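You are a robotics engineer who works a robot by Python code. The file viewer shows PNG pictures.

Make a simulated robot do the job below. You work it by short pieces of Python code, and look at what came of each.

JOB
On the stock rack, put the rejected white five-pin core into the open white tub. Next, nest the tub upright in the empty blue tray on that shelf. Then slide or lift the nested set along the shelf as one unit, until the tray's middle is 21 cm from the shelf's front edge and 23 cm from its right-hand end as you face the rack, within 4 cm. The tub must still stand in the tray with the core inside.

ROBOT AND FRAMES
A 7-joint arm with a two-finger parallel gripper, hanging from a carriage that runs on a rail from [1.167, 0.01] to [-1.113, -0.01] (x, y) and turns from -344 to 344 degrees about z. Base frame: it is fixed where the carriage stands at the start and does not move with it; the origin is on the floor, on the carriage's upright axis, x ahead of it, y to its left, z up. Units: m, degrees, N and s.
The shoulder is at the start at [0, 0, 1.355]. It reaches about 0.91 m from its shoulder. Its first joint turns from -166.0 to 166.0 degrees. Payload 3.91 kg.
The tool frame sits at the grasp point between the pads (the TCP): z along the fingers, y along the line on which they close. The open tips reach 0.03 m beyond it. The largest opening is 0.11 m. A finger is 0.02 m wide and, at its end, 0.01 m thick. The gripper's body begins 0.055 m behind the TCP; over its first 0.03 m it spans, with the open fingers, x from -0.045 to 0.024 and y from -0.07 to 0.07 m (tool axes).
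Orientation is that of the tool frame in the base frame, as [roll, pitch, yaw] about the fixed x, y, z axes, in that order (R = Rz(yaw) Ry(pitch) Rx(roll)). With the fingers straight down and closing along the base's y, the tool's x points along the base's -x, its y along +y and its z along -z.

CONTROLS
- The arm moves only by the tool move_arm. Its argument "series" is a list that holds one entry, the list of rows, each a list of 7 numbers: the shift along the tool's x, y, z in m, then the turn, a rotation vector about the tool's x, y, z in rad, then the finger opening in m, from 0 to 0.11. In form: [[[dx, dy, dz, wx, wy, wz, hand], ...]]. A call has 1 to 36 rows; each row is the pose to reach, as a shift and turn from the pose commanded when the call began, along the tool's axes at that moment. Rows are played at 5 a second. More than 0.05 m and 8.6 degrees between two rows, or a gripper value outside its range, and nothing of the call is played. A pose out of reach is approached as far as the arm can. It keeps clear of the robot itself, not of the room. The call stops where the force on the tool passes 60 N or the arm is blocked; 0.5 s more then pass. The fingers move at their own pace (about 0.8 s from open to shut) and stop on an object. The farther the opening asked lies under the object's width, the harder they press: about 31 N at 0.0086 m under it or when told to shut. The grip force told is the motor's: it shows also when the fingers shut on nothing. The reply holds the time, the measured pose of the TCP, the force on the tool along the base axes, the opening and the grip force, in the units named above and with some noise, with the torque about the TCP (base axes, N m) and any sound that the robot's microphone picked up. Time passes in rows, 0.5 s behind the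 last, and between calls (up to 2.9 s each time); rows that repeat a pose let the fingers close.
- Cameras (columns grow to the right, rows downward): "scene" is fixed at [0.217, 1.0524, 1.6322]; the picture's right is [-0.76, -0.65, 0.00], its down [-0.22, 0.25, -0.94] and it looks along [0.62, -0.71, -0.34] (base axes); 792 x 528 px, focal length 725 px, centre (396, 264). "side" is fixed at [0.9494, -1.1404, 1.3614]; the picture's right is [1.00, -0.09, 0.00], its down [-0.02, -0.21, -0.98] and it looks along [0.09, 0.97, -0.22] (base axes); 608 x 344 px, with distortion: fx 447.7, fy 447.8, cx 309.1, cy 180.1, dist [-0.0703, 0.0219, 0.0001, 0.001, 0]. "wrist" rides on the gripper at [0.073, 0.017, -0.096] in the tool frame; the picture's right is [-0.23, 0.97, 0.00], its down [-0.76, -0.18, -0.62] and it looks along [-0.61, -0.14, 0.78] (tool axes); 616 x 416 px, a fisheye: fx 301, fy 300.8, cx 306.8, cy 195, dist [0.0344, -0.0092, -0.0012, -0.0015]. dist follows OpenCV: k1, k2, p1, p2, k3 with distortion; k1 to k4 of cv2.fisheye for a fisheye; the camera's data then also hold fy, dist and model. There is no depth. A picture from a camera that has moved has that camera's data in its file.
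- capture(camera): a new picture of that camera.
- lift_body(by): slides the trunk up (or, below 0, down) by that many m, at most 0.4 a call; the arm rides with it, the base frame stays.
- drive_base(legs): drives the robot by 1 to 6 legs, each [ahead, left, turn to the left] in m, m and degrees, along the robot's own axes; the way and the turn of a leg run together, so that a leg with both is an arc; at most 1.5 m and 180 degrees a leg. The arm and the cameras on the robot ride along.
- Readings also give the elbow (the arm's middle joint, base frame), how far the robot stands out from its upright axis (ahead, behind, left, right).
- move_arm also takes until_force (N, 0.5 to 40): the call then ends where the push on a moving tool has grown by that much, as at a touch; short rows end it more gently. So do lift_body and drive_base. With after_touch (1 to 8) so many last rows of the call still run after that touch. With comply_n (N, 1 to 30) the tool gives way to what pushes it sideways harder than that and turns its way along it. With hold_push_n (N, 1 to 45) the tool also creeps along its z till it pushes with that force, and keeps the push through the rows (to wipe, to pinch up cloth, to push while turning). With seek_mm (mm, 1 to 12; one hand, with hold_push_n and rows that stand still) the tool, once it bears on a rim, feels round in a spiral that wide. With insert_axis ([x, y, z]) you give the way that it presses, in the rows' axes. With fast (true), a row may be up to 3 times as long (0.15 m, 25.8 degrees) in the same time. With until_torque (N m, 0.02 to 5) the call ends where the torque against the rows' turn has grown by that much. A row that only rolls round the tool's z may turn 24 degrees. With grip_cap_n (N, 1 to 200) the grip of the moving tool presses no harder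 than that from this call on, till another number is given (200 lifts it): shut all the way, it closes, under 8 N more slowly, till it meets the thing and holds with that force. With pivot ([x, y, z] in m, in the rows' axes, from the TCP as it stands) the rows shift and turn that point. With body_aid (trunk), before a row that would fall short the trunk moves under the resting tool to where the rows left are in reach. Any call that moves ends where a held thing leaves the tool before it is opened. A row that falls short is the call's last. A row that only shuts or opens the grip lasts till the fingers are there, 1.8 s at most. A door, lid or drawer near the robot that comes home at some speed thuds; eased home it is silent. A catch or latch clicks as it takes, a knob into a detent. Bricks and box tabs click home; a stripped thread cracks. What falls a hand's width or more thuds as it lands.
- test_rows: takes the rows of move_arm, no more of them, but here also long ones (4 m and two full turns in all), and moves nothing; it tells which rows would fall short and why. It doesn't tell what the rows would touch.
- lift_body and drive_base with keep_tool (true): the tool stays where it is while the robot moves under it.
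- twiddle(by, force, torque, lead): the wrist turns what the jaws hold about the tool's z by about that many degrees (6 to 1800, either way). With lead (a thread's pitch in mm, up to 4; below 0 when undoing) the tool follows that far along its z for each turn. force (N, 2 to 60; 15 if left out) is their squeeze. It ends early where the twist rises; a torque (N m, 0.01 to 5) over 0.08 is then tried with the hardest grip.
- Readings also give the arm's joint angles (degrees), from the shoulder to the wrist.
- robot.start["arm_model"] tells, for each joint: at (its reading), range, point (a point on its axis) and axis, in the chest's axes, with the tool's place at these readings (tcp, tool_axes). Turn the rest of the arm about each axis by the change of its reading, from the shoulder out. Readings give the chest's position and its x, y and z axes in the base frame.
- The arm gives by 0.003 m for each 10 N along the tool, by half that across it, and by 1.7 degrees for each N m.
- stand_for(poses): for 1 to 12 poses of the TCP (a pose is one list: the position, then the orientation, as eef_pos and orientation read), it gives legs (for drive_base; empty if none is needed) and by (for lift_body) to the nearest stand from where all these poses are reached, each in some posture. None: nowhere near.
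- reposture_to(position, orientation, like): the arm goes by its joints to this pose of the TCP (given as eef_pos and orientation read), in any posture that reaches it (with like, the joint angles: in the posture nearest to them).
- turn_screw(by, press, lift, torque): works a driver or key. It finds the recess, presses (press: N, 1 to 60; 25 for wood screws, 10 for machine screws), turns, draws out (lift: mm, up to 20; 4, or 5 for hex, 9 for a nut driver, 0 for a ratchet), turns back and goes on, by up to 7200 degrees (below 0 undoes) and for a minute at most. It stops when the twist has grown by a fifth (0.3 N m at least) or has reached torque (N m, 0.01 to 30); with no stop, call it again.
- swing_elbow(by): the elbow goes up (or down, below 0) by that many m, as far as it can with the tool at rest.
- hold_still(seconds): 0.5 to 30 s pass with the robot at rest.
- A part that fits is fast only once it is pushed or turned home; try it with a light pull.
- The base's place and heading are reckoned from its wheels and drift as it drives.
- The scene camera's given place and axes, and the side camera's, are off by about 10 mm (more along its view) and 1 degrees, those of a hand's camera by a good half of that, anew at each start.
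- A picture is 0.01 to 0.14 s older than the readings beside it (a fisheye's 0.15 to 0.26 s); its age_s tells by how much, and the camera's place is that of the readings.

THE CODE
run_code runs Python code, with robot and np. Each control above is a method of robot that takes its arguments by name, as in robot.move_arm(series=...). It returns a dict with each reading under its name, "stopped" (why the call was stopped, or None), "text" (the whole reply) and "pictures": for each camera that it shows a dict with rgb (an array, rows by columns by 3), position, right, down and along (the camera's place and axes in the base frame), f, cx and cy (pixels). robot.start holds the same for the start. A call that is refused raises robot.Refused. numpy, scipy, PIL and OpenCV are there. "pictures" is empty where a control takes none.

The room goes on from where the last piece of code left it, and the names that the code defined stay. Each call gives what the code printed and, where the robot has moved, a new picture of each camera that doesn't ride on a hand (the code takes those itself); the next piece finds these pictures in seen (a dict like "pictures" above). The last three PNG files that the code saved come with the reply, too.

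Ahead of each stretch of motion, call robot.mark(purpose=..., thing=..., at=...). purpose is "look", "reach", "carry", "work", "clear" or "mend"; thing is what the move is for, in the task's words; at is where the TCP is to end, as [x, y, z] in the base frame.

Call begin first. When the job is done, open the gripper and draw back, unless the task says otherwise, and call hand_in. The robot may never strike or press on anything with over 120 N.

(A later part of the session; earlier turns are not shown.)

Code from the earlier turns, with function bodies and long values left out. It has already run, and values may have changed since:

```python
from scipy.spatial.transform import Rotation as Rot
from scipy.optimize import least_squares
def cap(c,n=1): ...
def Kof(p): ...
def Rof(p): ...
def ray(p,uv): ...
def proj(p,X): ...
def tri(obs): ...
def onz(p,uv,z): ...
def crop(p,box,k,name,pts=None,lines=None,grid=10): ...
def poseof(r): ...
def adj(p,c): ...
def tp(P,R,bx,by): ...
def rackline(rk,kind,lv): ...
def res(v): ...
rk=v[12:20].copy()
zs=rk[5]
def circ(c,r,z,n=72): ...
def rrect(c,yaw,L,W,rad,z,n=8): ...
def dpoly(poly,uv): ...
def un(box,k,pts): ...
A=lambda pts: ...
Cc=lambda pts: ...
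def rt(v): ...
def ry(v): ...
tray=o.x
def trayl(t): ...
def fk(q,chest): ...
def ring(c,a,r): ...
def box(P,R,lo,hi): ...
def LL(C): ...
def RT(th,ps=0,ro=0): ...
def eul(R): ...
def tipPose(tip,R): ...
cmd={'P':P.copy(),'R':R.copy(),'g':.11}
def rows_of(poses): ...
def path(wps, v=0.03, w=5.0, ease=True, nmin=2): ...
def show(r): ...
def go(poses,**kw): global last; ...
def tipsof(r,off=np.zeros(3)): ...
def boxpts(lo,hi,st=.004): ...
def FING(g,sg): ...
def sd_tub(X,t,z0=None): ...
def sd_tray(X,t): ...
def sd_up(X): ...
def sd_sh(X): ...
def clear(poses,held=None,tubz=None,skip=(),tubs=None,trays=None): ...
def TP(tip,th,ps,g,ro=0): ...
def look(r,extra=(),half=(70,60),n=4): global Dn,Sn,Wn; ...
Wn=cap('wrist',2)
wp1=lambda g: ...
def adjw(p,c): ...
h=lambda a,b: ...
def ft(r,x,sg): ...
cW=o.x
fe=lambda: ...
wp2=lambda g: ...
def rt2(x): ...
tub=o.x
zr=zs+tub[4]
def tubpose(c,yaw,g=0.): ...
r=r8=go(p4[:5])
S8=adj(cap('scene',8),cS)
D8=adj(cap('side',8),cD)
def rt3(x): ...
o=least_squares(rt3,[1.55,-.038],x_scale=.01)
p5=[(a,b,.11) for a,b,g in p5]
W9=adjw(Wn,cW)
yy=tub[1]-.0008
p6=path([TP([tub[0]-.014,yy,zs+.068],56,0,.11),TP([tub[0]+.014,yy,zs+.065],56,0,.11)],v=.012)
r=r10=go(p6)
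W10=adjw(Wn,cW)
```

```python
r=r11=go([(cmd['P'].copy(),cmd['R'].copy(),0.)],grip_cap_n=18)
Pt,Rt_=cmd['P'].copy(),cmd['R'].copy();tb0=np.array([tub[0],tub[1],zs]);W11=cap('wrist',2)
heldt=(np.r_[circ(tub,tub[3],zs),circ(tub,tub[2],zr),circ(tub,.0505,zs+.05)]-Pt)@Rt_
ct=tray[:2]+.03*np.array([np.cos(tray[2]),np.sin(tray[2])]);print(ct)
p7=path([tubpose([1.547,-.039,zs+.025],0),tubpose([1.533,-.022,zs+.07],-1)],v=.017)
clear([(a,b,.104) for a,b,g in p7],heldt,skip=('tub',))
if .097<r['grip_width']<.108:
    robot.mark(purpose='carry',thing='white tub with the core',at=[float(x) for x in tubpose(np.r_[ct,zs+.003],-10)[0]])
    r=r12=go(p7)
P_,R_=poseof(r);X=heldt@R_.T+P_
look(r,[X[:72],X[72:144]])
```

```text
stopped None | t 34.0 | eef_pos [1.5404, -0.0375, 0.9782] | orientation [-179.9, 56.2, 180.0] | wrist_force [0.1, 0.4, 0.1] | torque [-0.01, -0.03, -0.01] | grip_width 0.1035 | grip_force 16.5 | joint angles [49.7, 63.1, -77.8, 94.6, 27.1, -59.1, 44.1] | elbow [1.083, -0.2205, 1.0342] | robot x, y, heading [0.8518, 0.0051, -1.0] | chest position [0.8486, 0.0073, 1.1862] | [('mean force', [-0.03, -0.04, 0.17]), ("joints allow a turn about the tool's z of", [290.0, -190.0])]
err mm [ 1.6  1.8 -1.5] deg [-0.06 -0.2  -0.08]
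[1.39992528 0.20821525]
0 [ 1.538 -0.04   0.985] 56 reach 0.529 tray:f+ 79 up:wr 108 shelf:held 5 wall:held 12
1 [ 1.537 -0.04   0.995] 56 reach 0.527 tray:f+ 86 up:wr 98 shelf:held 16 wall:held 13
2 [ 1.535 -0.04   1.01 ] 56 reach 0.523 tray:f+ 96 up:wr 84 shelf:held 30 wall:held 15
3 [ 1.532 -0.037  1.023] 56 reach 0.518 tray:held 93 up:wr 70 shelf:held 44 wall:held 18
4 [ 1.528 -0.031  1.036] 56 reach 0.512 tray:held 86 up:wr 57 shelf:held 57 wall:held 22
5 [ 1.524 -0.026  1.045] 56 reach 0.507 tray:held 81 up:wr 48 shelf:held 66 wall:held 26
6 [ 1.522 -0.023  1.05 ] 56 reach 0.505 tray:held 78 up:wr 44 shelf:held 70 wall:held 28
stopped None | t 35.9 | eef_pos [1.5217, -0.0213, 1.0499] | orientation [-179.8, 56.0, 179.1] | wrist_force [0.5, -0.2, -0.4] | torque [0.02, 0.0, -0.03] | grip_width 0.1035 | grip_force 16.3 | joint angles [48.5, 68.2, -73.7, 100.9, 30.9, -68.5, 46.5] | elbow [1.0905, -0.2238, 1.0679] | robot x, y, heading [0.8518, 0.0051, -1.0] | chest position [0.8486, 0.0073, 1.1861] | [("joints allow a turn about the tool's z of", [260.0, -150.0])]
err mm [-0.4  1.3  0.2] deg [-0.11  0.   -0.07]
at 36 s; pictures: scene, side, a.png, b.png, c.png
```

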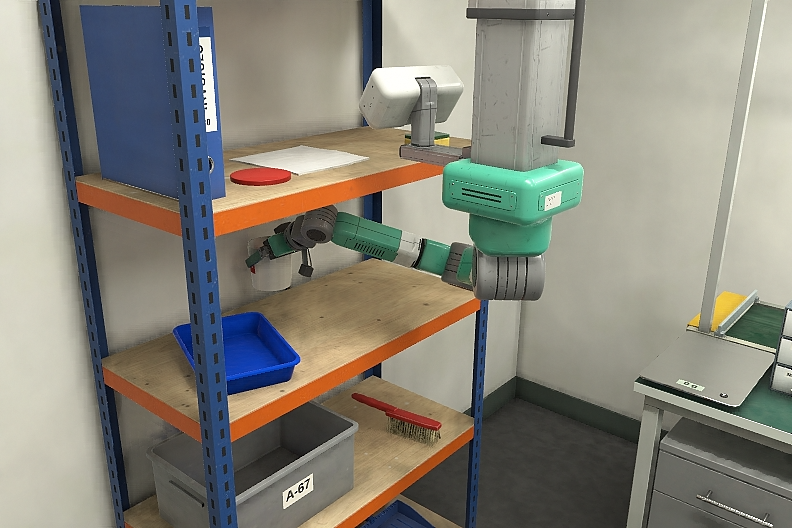

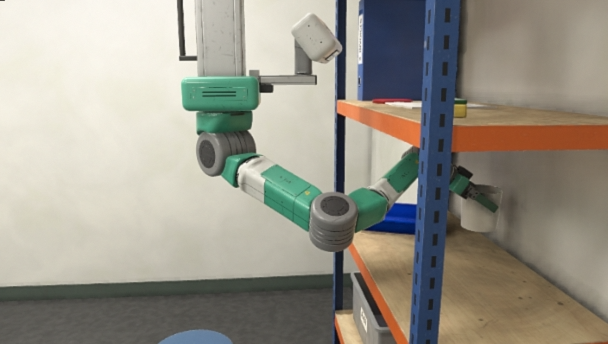

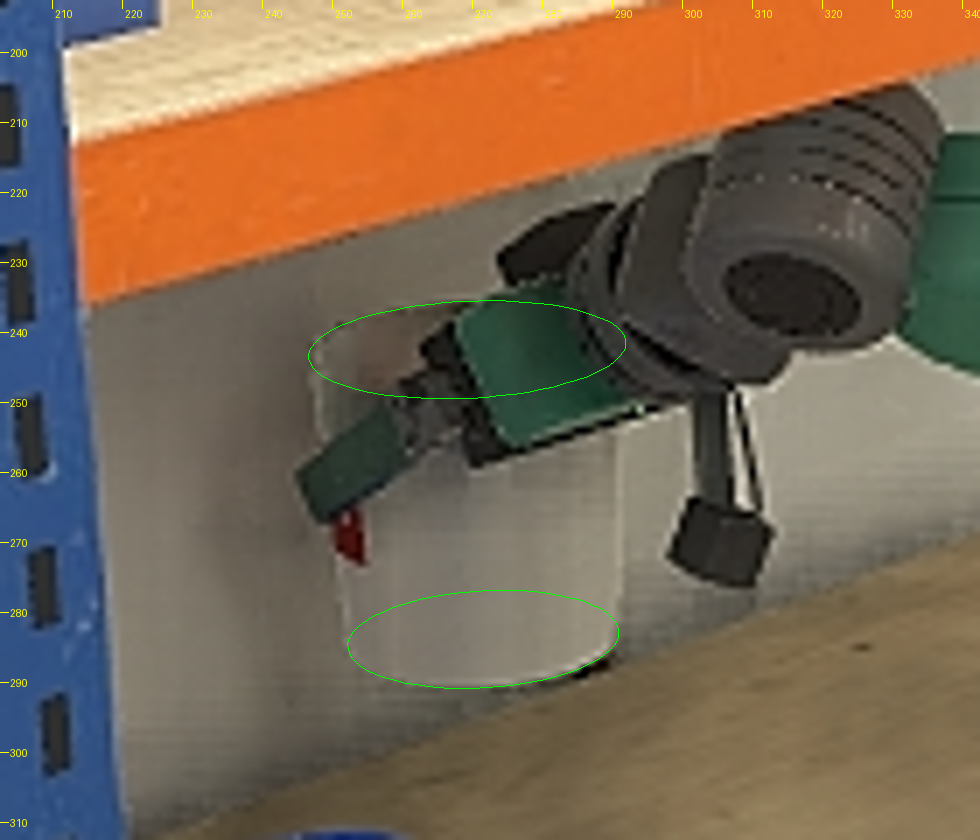

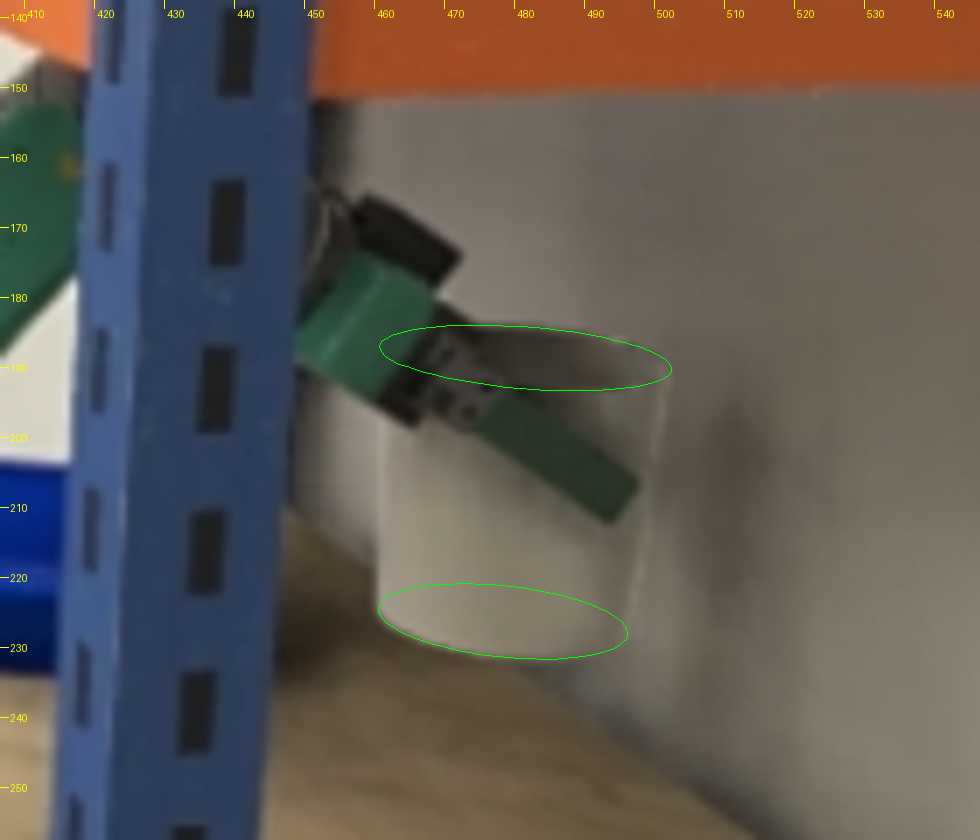

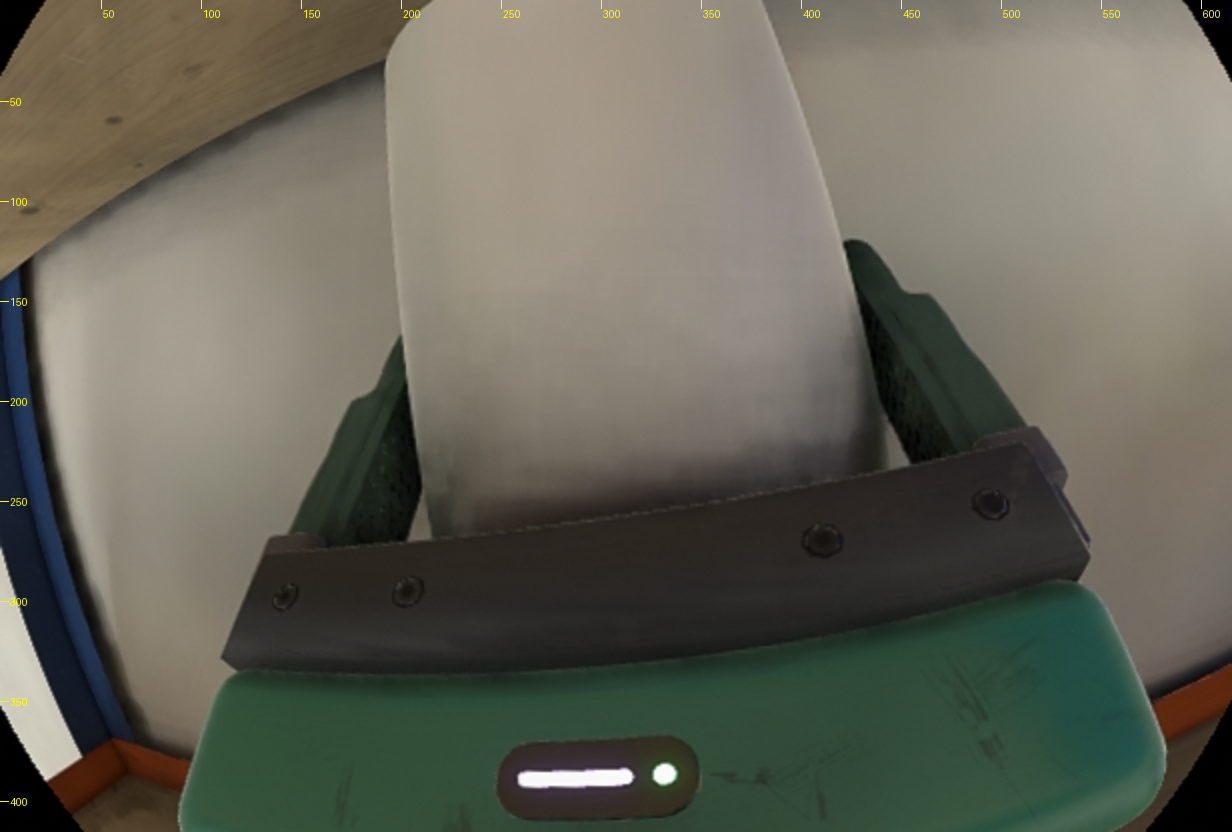

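```python
p8=path([tubpose([1.475,.08,zs+.076],-5),tubpose([1.415,.185,zs+.07],-9),tubpose([ct[0]+.001,ct[1]-.002,zs+.042],-10),tubpose([ct[0],ct[1],zs+.012],-10)],v=.022,w=4)
clear([(a,b,.104) for a,b,g in p8][::2],heldt,skip=('tub',));tx_=robot.test_rows(series=[rows_of(p8)])['text'];print(tx_)
if tx_.startswith('every'):
    r=go(p8)
    if r['stopped'] is None:
        P0=cmd['P'].copy();Rk=cmd['R'].copy()
        r=go([(P0-[0,0,d],Rk,0) for d in(.003,.006,.008,.01,.0115,.013)],until_force=3)
r13=r
P_,R_=poseof(r);X=heldt@R_.T+P_
look(r,[X[:72],X[72:144]]+trayl(tray)[:1],half=(100,80))
```

```text
0 [ 1.518 -0.016  1.05 ] 56 reach 0.501 tray:held 71 up:wr 43 shelf:held 71 wall:held 32
1 [1.5   0.016 1.053] 56 reach 0.482 tray:held 39 up:wr 40 shelf:held 74 wall:held 50
2 [1.479 0.054 1.055] 56 reach 0.465 tray:held 25 up:wr 38 shelf:held 76 wall:held 71
3 [1.457 0.093 1.056] 56 reach 0.451 tray:held 25 up:wr 38 shelf:held 76 wall:held 93
4 [1.435 0.133 1.055] 56 reach 0.443 tray:held 24 up:wr 39 shelf:held 75 wall:held 116
5 [1.413 0.171 1.052] 56 reach 0.439 tray:held 28 up:wr 42 shelf:held 72 wall:held 137
6 [1.394 0.202 1.035] 56 reach 0.440 tray:held 39 up:wr 58 shelf:held 56 wall:held 156
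7 [1.389 0.209 1.   ] 56 reach 0.445 tray:cam 26 up:wr 93 shelf:held 20 wall:held 161
every row is in reach
stopped None | t 39.6 | eef_pos [1.3908, 0.2095, 0.9901] | orientation [-179.9, 56.2, 169.8] | wrist_force [-0.9, 0.2, -1.0] | torque [-0.03, 0.01, -0.01] | grip_width 0.1035 | grip_force 15.9 | joint angles [23.3, 63.4, -84.4, 113.4, 9.2, -102.0, 79.8] | elbow [1.1544, -0.0946, 1.0322] | robot x, y, heading [0.8518, 0.0051, -1.0] | chest position [0.8486, 0.0073, 1.1859] | [("joints allow a turn about the tool's z of", [130.0, -200.0])]
err mm [ 1.7  0.2 -1.6] deg [-0.09 -0.19 -0.28]
stopped stopped in row 6: the force on the tool changed by as much as was asked; the commanded pose now lies on the row's line, as far along as the tool got | t 41.2 | eef_pos [1.3908, 0.2103, 0.9816] | orientation [-179.9, 56.2, 169.8] | wrist_force [0.4, 0.5, 0.3] | torque [-0.02, 0.02, -0.02] | grip_width 0.1035 | grip_force 16.2 | joint angles [23.6, 62.6, -85.1, 113.0, 8.3, -101.4, 80.0] | elbow [1.1522, -0.0935, 1.0253] | robot x, y, heading [0.8518, 0.0051, -1.0] | chest position [0.8486, 0.0073, 1.1858] | [("joints allow a turn about the tool's z of", [130.0, -210.0]), ('stopped in row 6', "the force on the tool changed by as much as was asked; the commanded pose now lies on the row's line, as far along as the tool got")]
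err mm [1.7 1.  2.9] deg [-0.09 -0.19 -0.28]
at 41 s; pictures: scene, side, a.png, b.png, c.png
```

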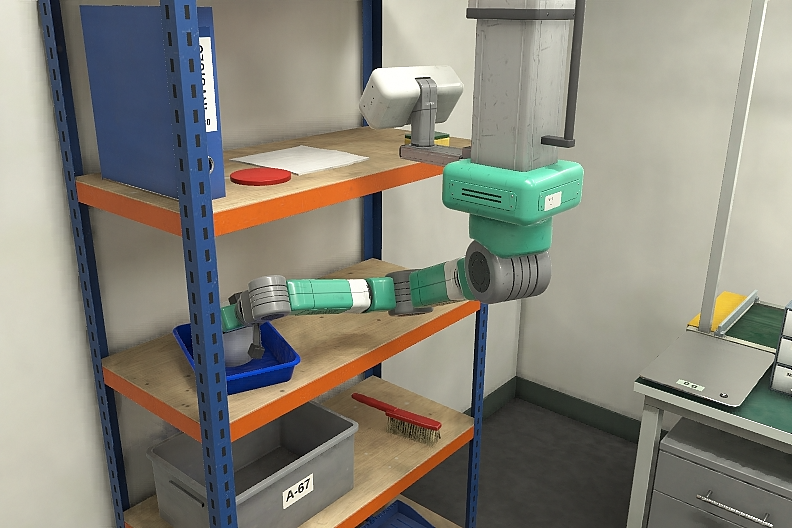

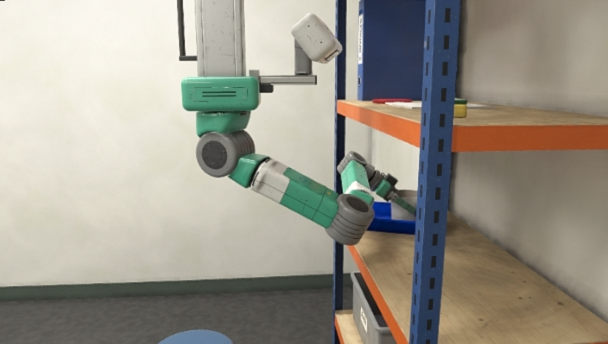

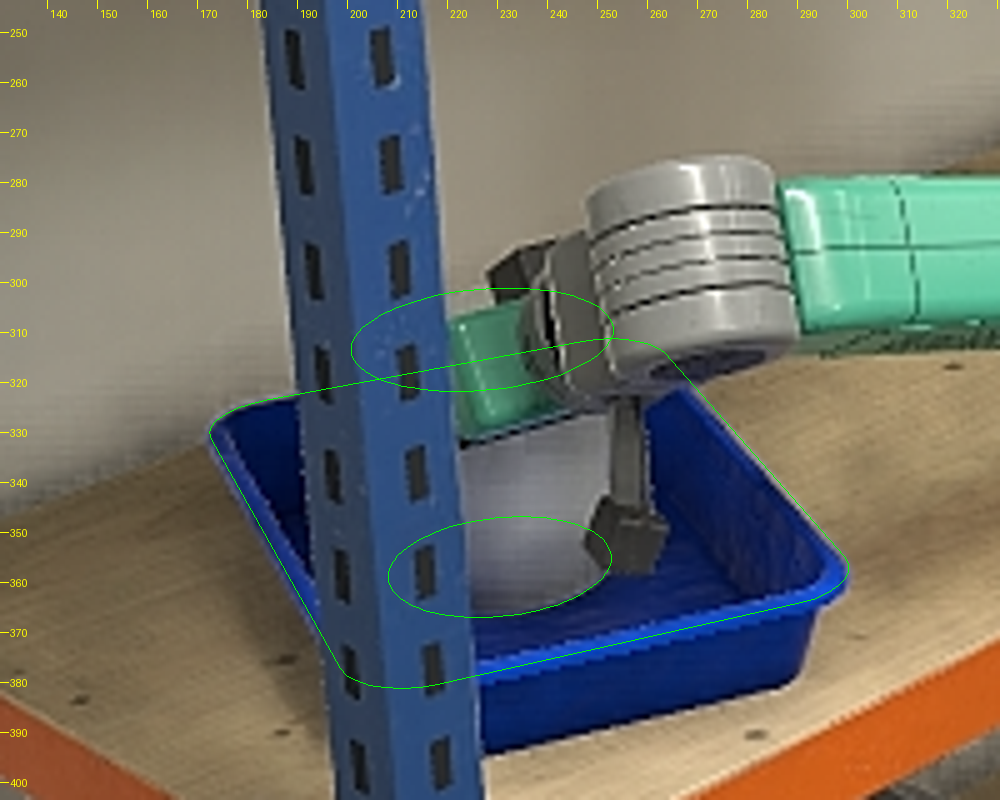

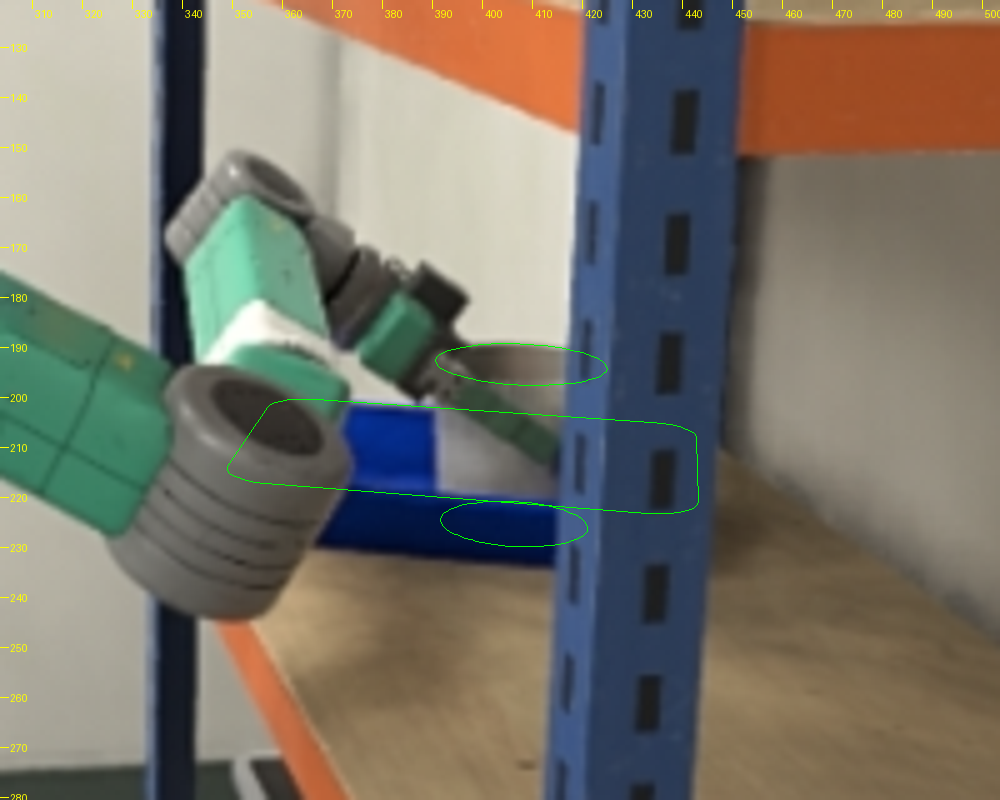

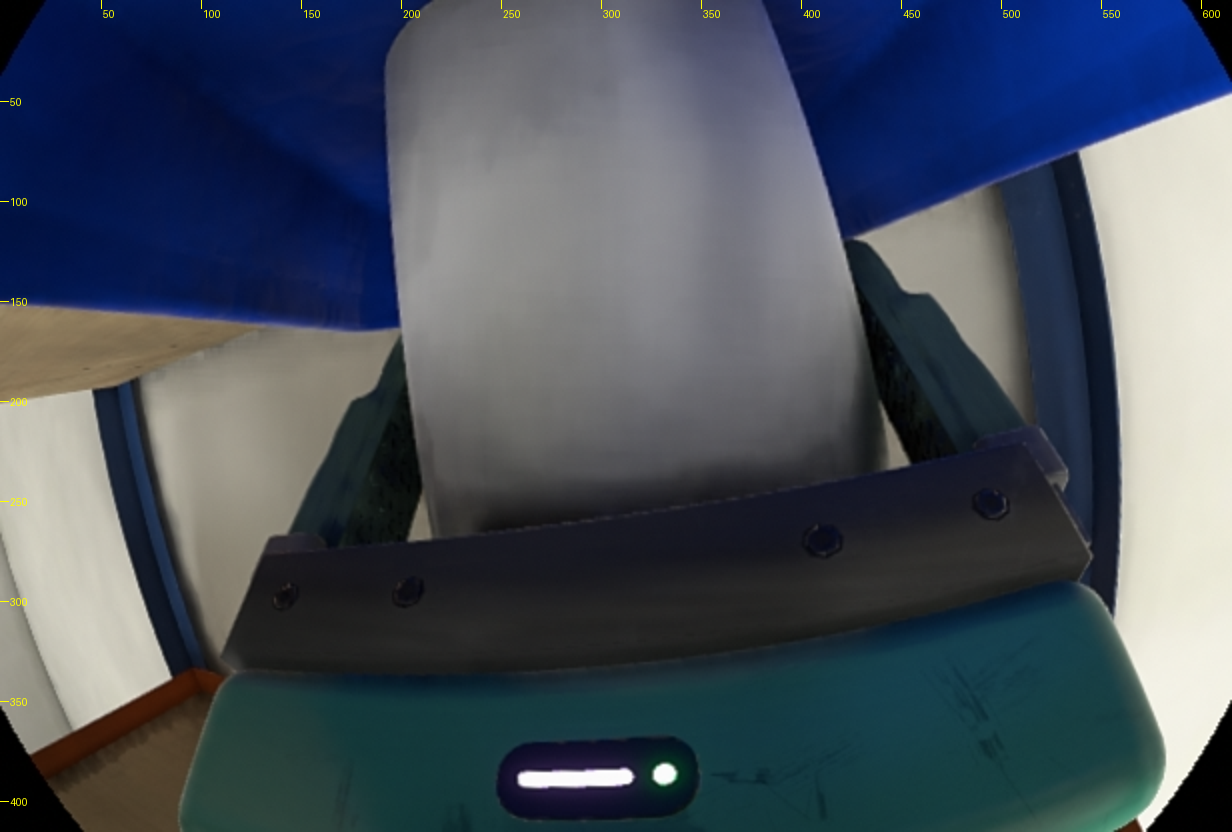

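```python
cmd['P']=np.array([P0[0],P0[1],r13['eef_pos'][2]+.001]);cmd['R']=Rk.copy()
tub[:2]=X[:72].mean(0)[:2];print(tub[:2],ct);tub[:2]=ct
yawT=np.degrees(tray[2]);eu=np.array([np.cos(tray[2]),np.sin(tray[2]),0]);ew=np.array([-eu[1],eu[0],0])
TT=lambda u,w,hh:np.r_[tray[:2],zs+hh]+u*eu+w*ew
tip0=cmd['P']+.03*cmd['R'][:,2];eb=np.array([np.cos(np.radians(-10)),np.sin(np.radians(-10)),0])
sv=dict(cmd);cmd['g']=.11
p9=path([TP(tip0-.03*eb+[0,0,.003],56,-10,.11),TP(tip0-.07*eb+[0,0,.012],53,-10,.11),TP(TT(-.058,-.01,.086),46,-13,.10,3),TP(TT(-.06,-.065,.086),36,-18,.06,9),TP(TT(-.052,-.1,.068),30,yawT,.044,14),TP(TT(-.03,-.0905,.025),30,yawT,.044,14)],v=.018,w=5)
clear(p9,tubz=zs+.003)
ex=np.array([np.cos(rk[2]),np.sin(rk[2])]);ey=np.array([-ex[1],ex[0]])
goal=rk[:2]+.21*ex+(-rk[4]/2+.23)*ey;print(goal)
dl=np.r_[goal-tray[:2],0]
print(robot.test_rows(series=[rows_of(p9+[(p9[-1][0]+dl*t,p9[-1][1],.01) for t in np.linspace(.1,1,10)])])['text'])
cmd.update(sv)
```

```text
[1.40255028 0.2089006 ] [1.39992528 0.20821525]
0 [1.383 0.21  0.983] 56 reach 0.443 tub:f+ 2 tray:cam 8 up:wr 110 shelf:cam 55 wall:f+ 191
1 [1.371 0.213 0.984] 56 reach 0.434 tub:f+ 2 tray:cam 6 up:wr 109 shelf:cam 57 wall:f+ 203
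2 [1.354 0.215 0.987] 56 reach 0.422 tub:f+ 4 tray:cam 10 up:wr 107 shelf:cam 59 wall:f+ 220
3 [1.337 0.218 0.991] 55 reach 0.410 tub:f+ 11 tray:cam 23 up:wr 101 shelf:cam 67 wall:f+ 237
4 [1.32  0.222 0.996] 53 reach 0.400 tub:f+ 22 tray:f- 27 up:wr 94 shelf:f- 72 wall:f+ 254
5 [1.303 0.23  1.002] 49 reach 0.395 tub:f- 33 tray:f- 31 up:wr 82 shelf:f- 75 wall:f+ 271
6 [1.291 0.234 1.005] 45 reach 0.393 tub:f- 43 tray:f- 33 up:wr 70 shelf:f- 76 wall:f+ 283
7 [1.283 0.222 1.007] 42 reach 0.382 tub:f+ 39 tray:f- 28 up:wr 62 shelf:f- 75 wall:f+ 291
8 [1.278 0.201 1.008] 39 reach 0.367 tub:f+ 35 tray:f- 24 up:wr 54 shelf:f- 75 wall:f+ 298
9 [1.274 0.181 1.008] 37 reach 0.356 tub:f+ 35 tray:f- 23 up:wr 48 shelf:f- 74 wall:f+ 303
10 [1.272 0.161 1.003] 34 reach 0.346 tub:f+ 41 tray:f- 20 up:wr 46 shelf:f- 68 wall:f+ 307
11 [1.271 0.146 0.994] 33 reach 0.340 tub:f+ 49 tray:f- 19 up:wr 51 shelf:f- 58 wall:f+ 309
12 [1.273 0.145 0.983] 33 reach 0.342 tub:f+ 48 tray:f- 15 up:wr 60 shelf:f- 47 wall:f+ 307
13 [1.281 0.145 0.968] 33 reach 0.352 tub:f+ 41 tray:f- 15 up:wr 72 shelf:f- 32 wall:f+ 298
14 [1.29  0.145 0.955] 33 reach 0.362 tub:f+ 34 tray:f- 15 up:wr 82 shelf:f- 19 wall:f+ 290
15 [1.295 0.145 0.948] 33 reach 0.367 tub:f+ 30 tray:f- 14 up:wr 88 shelf:f- 12 wall:f+ 285
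[ 1.41028622 -0.2561049 ]
every row is in reach
at 41 s; pictures: scene, side
```

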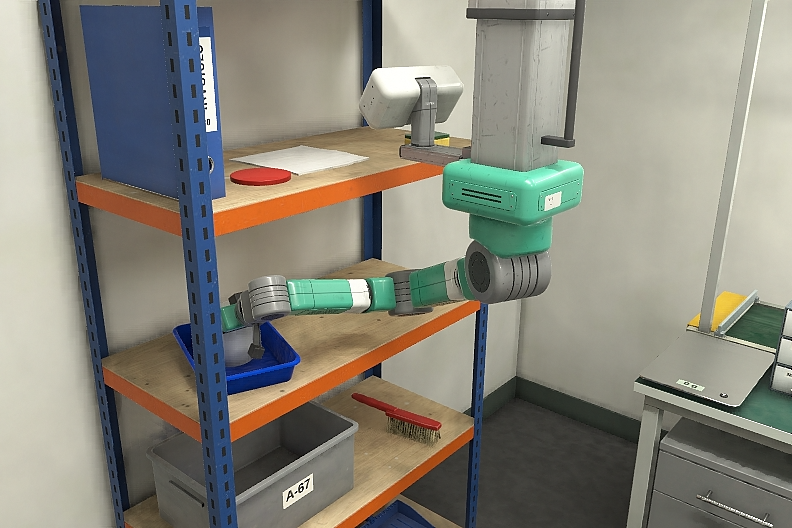

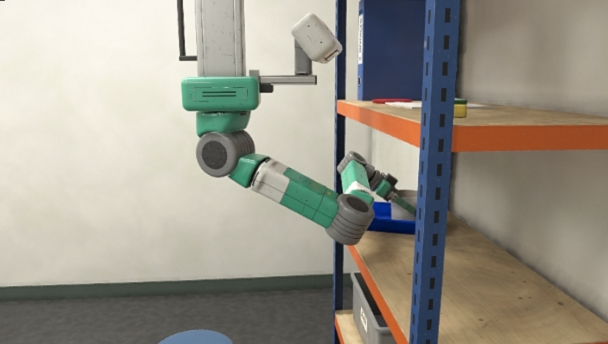

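```python
cmd['g']=.11
p9=path([TP(tip0-.03*eb+[0,0,.003],52.5,-10,.11),TP(tip0-.07*eb+[0,0,.012],47,-10,.11),TP(TT(-.05,-.022,.085),42,-13,.10,3),TP(TT(-.056,-.068,.085),35,-18,.06,9),TP(TT(-.052,-.1,.068),30,yawT,.044,14),TP(TT(-.03,-.0905,.025),30,yawT,.044,14)],v=.018,w=5)
clear(p9[:8],tubz=zs+.003)
robot.mark(purpose='clear',thing='white tub with the core',at=[float(x) for x in p9[4][0]])
r=go([(cmd['P'].copy(),cmd['R'].copy(),.11)]+p9[:5])
if r['stopped'] is None:
    robot.mark(purpose='reach',thing='blue tray',at=[float(x) for x in p9[-1][0]])
    r=go(p9[5:])
r14=r
look(r,tipsof(r)+[circ(tub,tub[2],zr+.003),circ(tub,tub[3],zs+.003)]+trayl(tray)[:1],half=(100,80))
```

```text
0 [1.383 0.21  0.983] 55 reach 0.444 tub:f+ 2 tray:cam 9 up:wr 108 shelf:cam 57 wall:f+ 191
1 [1.371 0.212 0.985] 54 reach 0.436 tub:f+ 2 tray:cam 12 up:wr 102 shelf:f+ 61 wall:f+ 203
2 [1.354 0.216 0.989] 52 reach 0.426 tub:f+ 5 tray:cam 21 up:wr 93 shelf:f+ 64 wall:f+ 220
3 [1.338 0.219 0.994] 49 reach 0.417 tub:f- 12 tray:f- 26 up:wr 82 shelf:f+ 69 wall:f+ 237
4 [1.321 0.221 0.999] 47 reach 0.407 tub:f+ 21 tray:f- 27 up:wr 71 shelf:f- 73 wall:f+ 254
5 [1.303 0.221 1.004] 43 reach 0.397 tub:f+ 29 tray:f- 27 up:wr 60 shelf:f- 75 wall:f+ 272
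6 [1.292 0.216 1.006] 41 reach 0.388 tub:f+ 32 tray:f- 25 up:wr 54 shelf:f- 75 wall:f+ 283
7 [1.284 0.199 1.007] 38 reach 0.373 tub:f+ 30 tray:f- 23 up:wr 49 shelf:f- 74 wall:f+ 293
stopped None | t 43.1 | eef_pos [1.32, 0.2215, 0.9971] | orientation [-179.8, 46.9, 170.3] | wrist_force [-0.3, -0.8, -0.5] | torque [0.0, 0.0, -0.01] | grip_width 0.1102 | grip_force 0.1 | joint angles [21.0, 60.3, -79.9, 121.9, 16.8, -114.3, 80.3] | elbow [1.1522, -0.0773, 1.0165] | robot x, y, heading [0.8518, 0.0051, -1.0] | chest position [0.8485, 0.0072, 1.1862] | [("joints allow a turn about the tool's z of", [90.0, -220.0])]
err mm [-1.3  0.5 -1.7] deg [-0.2  -0.17  0.18]
stopped None | t 45.5 | eef_pos [1.2954, 0.146, 0.9466] | orientation [164.2, 28.9, 150.7] | wrist_force [-0.4, -0.9, 0.3] | torque [0.02, 0.01, 0.0] | grip_width 0.044 | grip_force 0.1 | joint angles [41.2, 70.6, -91.9, 129.1, 40.9, -96.0, 105.8] | elbow [1.1218, -0.1916, 1.066] | robot x, y, heading [0.8518, 0.0051, -1.0] | chest position [0.8496, 0.0063, 1.1868] | [("joints allow a turn about the tool's z of", [120.0, -170.0])]
err mm [ 0.6  0.6 -1.5] deg [-0.14  0.22 -0.09]
at 46 s; pictures: scene, side, a.png, b.png, c.png
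```

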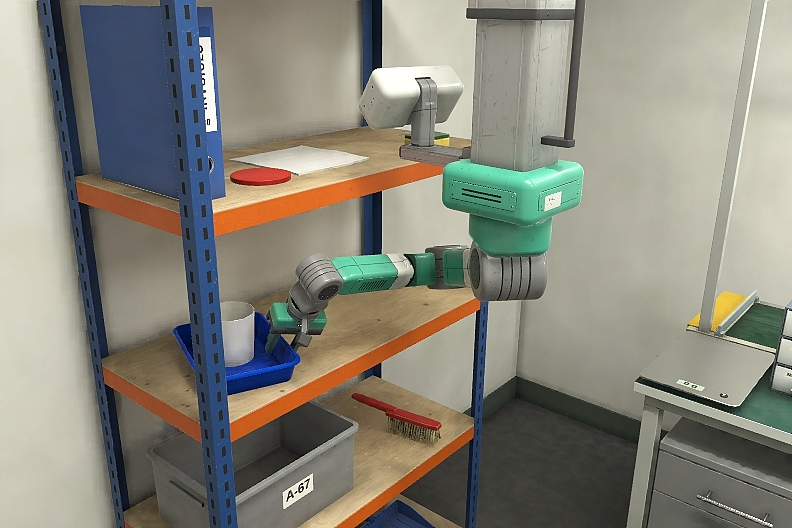

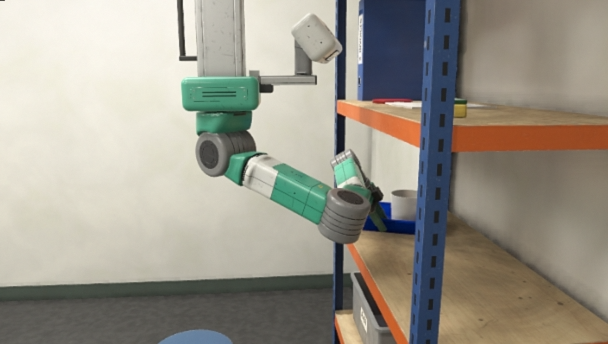

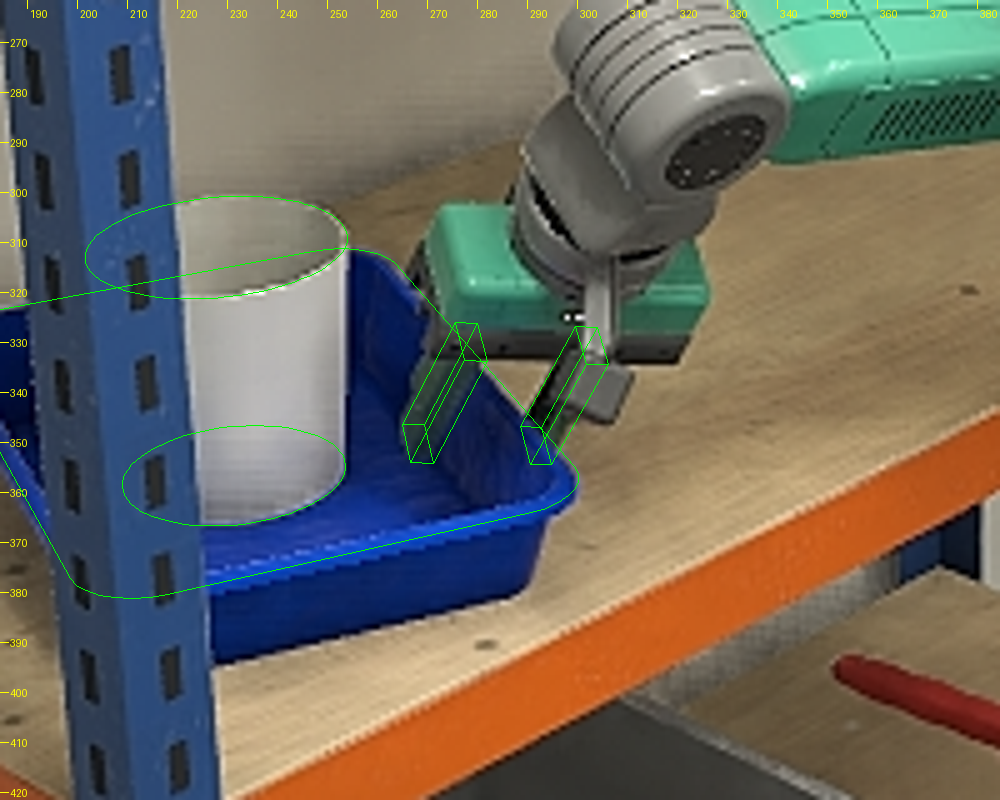

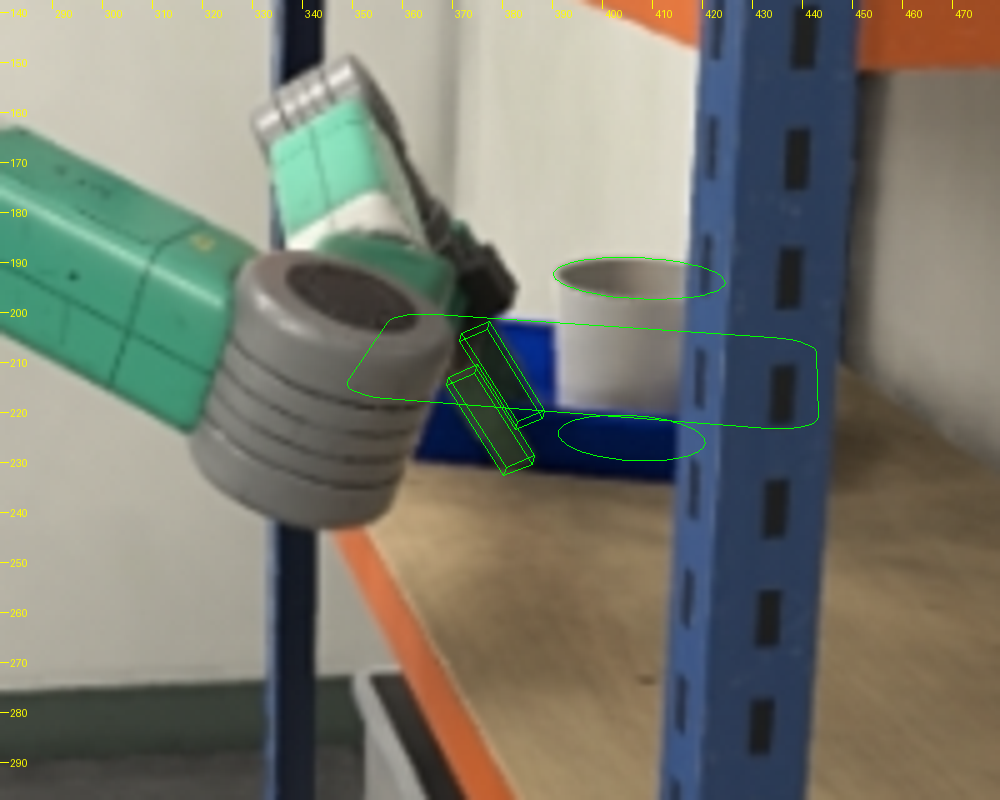

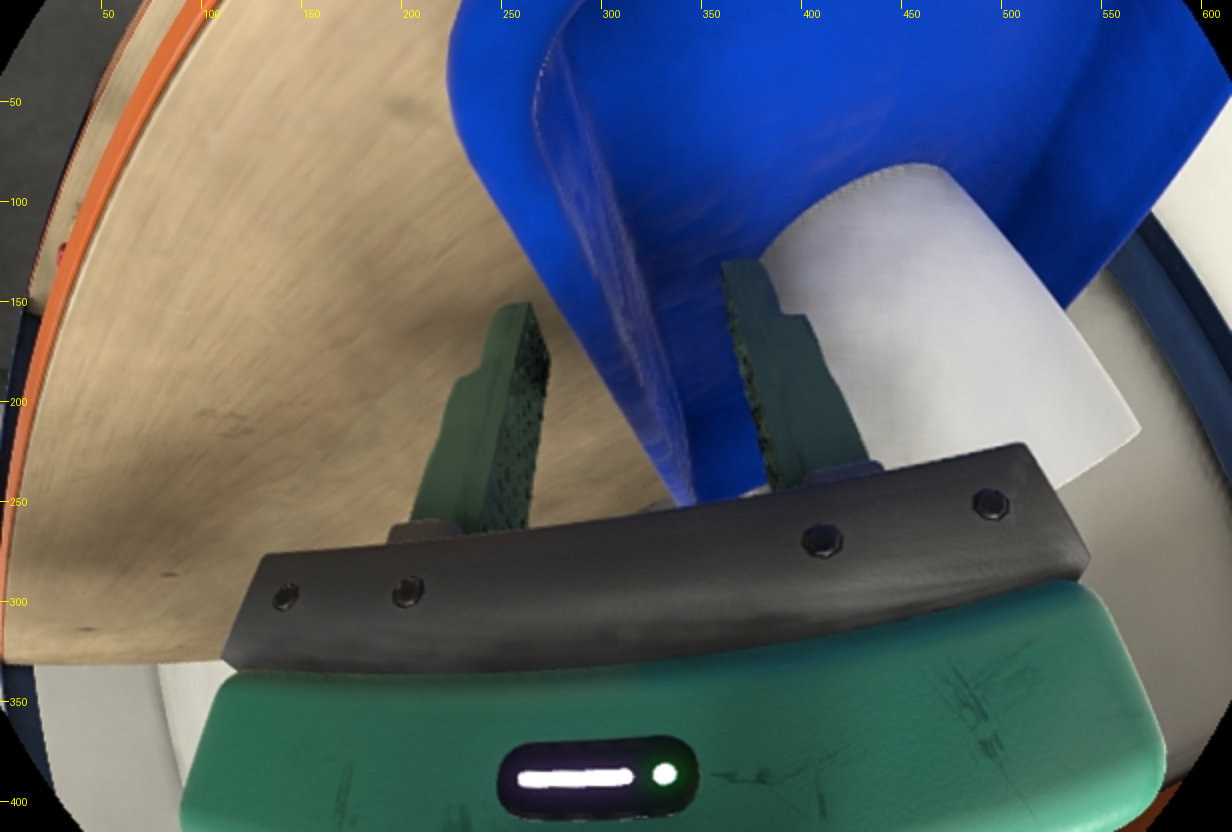

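```python
r=r15=go([(cmd['P'].copy(),cmd['R'].copy(),0.)],grip_cap_n=15)
look(r,[circ(tub,tub[2],zr+.003),circ(tub,tub[3],zs+.003)]+trayl(tray),half=(125,70))
p10=path([(cmd['P']+dl+[0,0,.001],cmd['R'].copy(),0.)],v=.02)
print(len(p10),robot.test_rows(series=[rows_of(p10)])['text'])
```

```text
stopped None | t 47.5 | eef_pos [1.2955, 0.146, 0.9471] | orientation [163.8, 29.1, 150.5] | wrist_force [0.1, 0.1, 0.2] | torque [0.02, -0.03, 0.0] | grip_width 0.0085 | grip_force 13.1 | joint angles [41.4, 70.5, -91.9, 129.3, 40.6, -95.9, 105.8] | elbow [1.1199, -0.1936, 1.0646] | robot x, y, heading [0.8518, 0.0051, -1.0] | chest position [0.8496, 0.0063, 1.1868] | [('mean force', [0.01, 0.01, -0.08]), ("joints allow a turn about the tool's z of", [120.0, -170.0])]
err mm [ 0.7  0.6 -1. ] deg [ 0.07 -0.13 -0.1 ]
26 every row is in reach
at 48 s; pictures: scene, side, a.png, b.png, c.png
```

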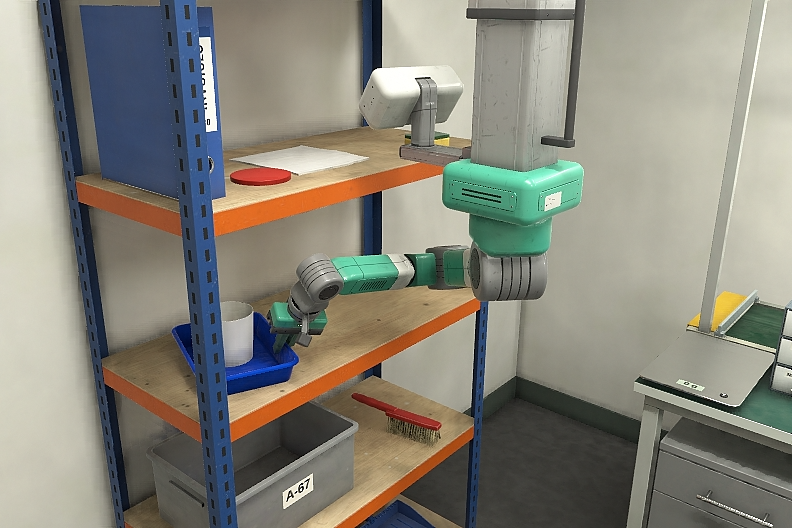

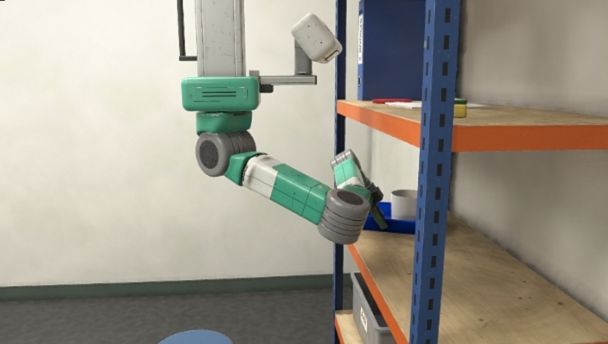

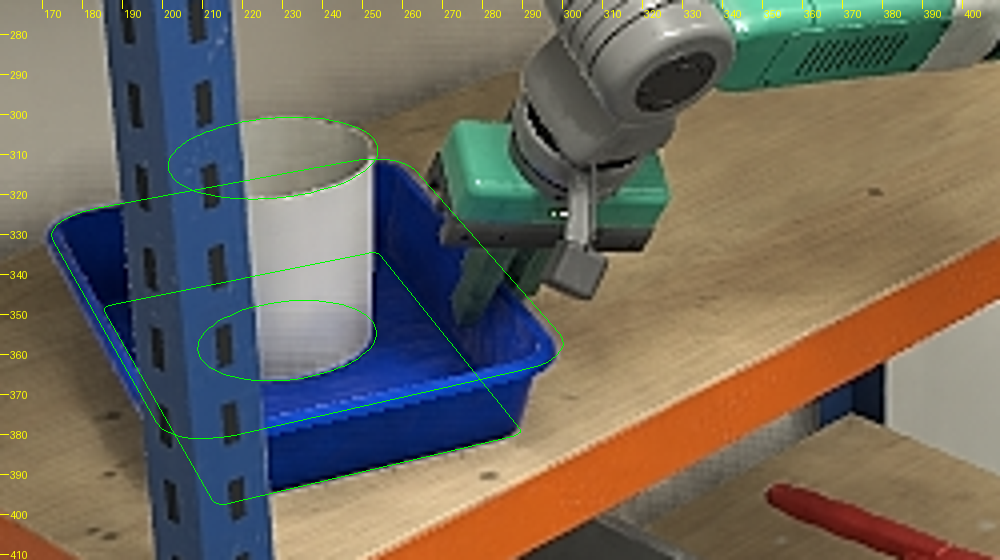

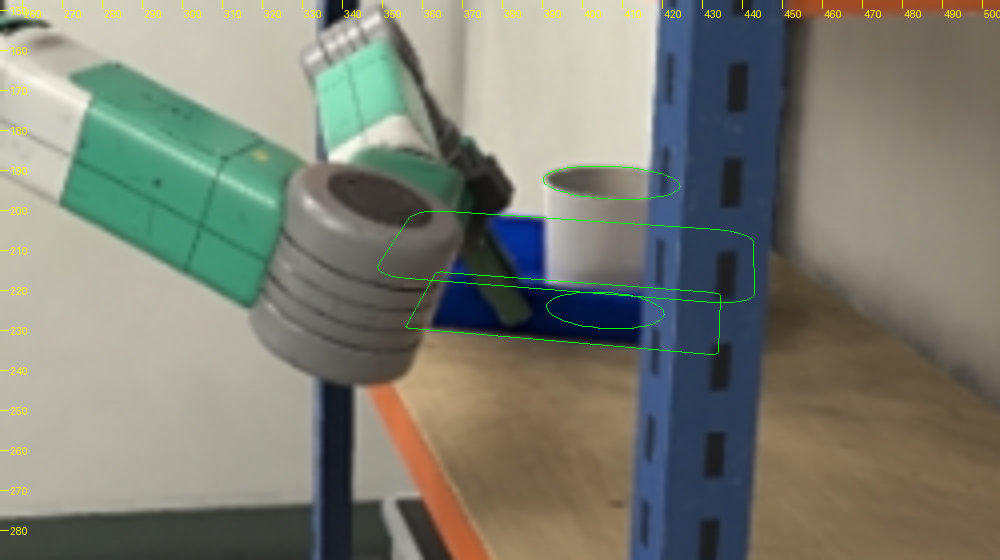

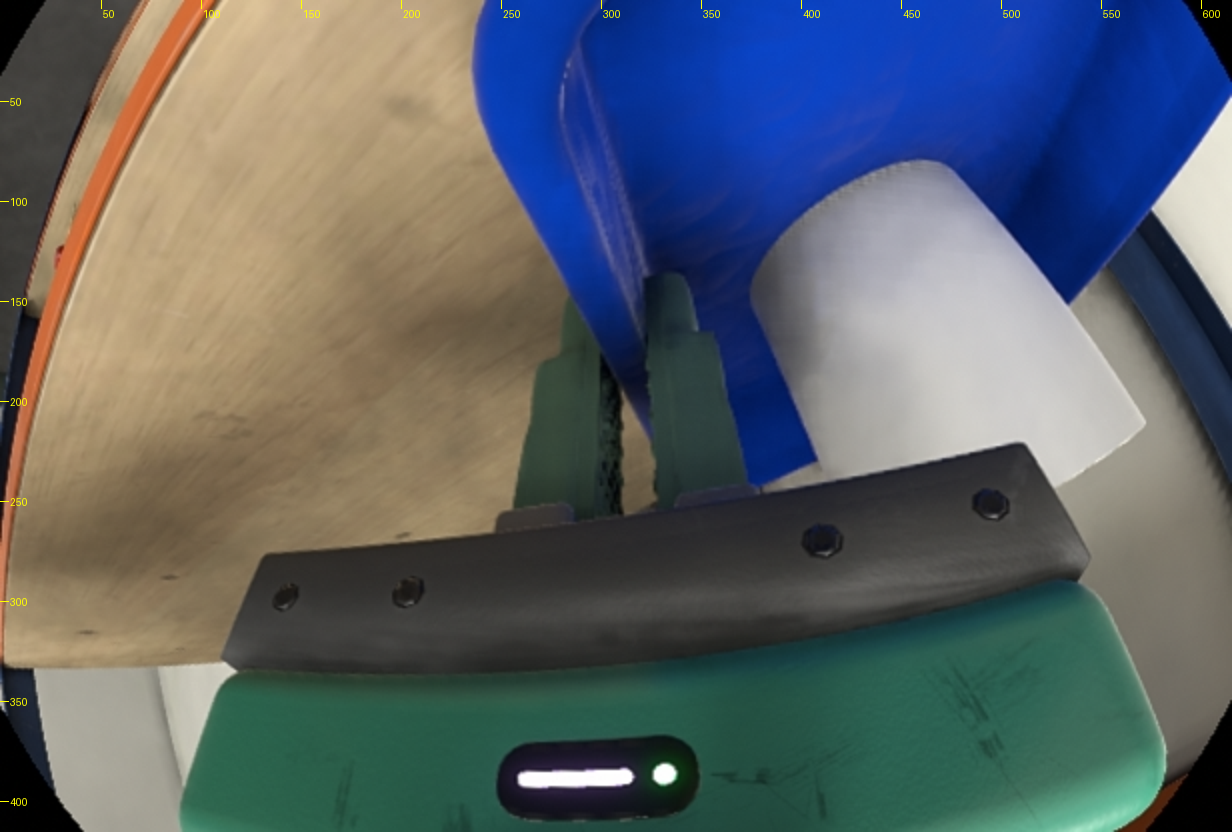

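```python
p10=path([(cmd['P']+dl+[-.001,-.003,.001],cmd['R'].copy(),0.)],v=.02)
robot.mark(purpose='carry',thing='nested set: blue tray, tub and core',at=[float(x) for x in p10[-1][0]])
r=r16=go(p10)
trayG=tray.copy();trayG[:2]=goal;tubG=tub.copy();tubG[:2]+=dl[:2]
look(r,[circ(tubG,tub[2],zr+.003)]+trayl(trayG)[:1],half=(125,80))
```

```text
stopped None | t 53.2 | eef_pos [1.333, -0.3328, 0.9505] | orientation [164.0, 29.1, 150.7] | wrist_force [-0.2, 0.4, -1.2] | torque [-0.1, 0.02, 0.01] | grip_width 0.0085 | grip_force 14.1 | joint angles [90.6, 77.8, -88.9, 99.5, 74.4, -60.4, 33.3] | elbow [0.8776, -0.3378, 1.1122] | robot x, y, heading [0.8518, 0.0051, -1.0] | chest position [0.8492, 0.0076, 1.1869] | [("joints allow a turn about the tool's z of", [160.0, -200.0])]
err mm [0.9 0.  1.4] deg [-0.08 -0.04  0.01]
at 53 s; pictures: scene, side, a.png, b.png, c.png
```

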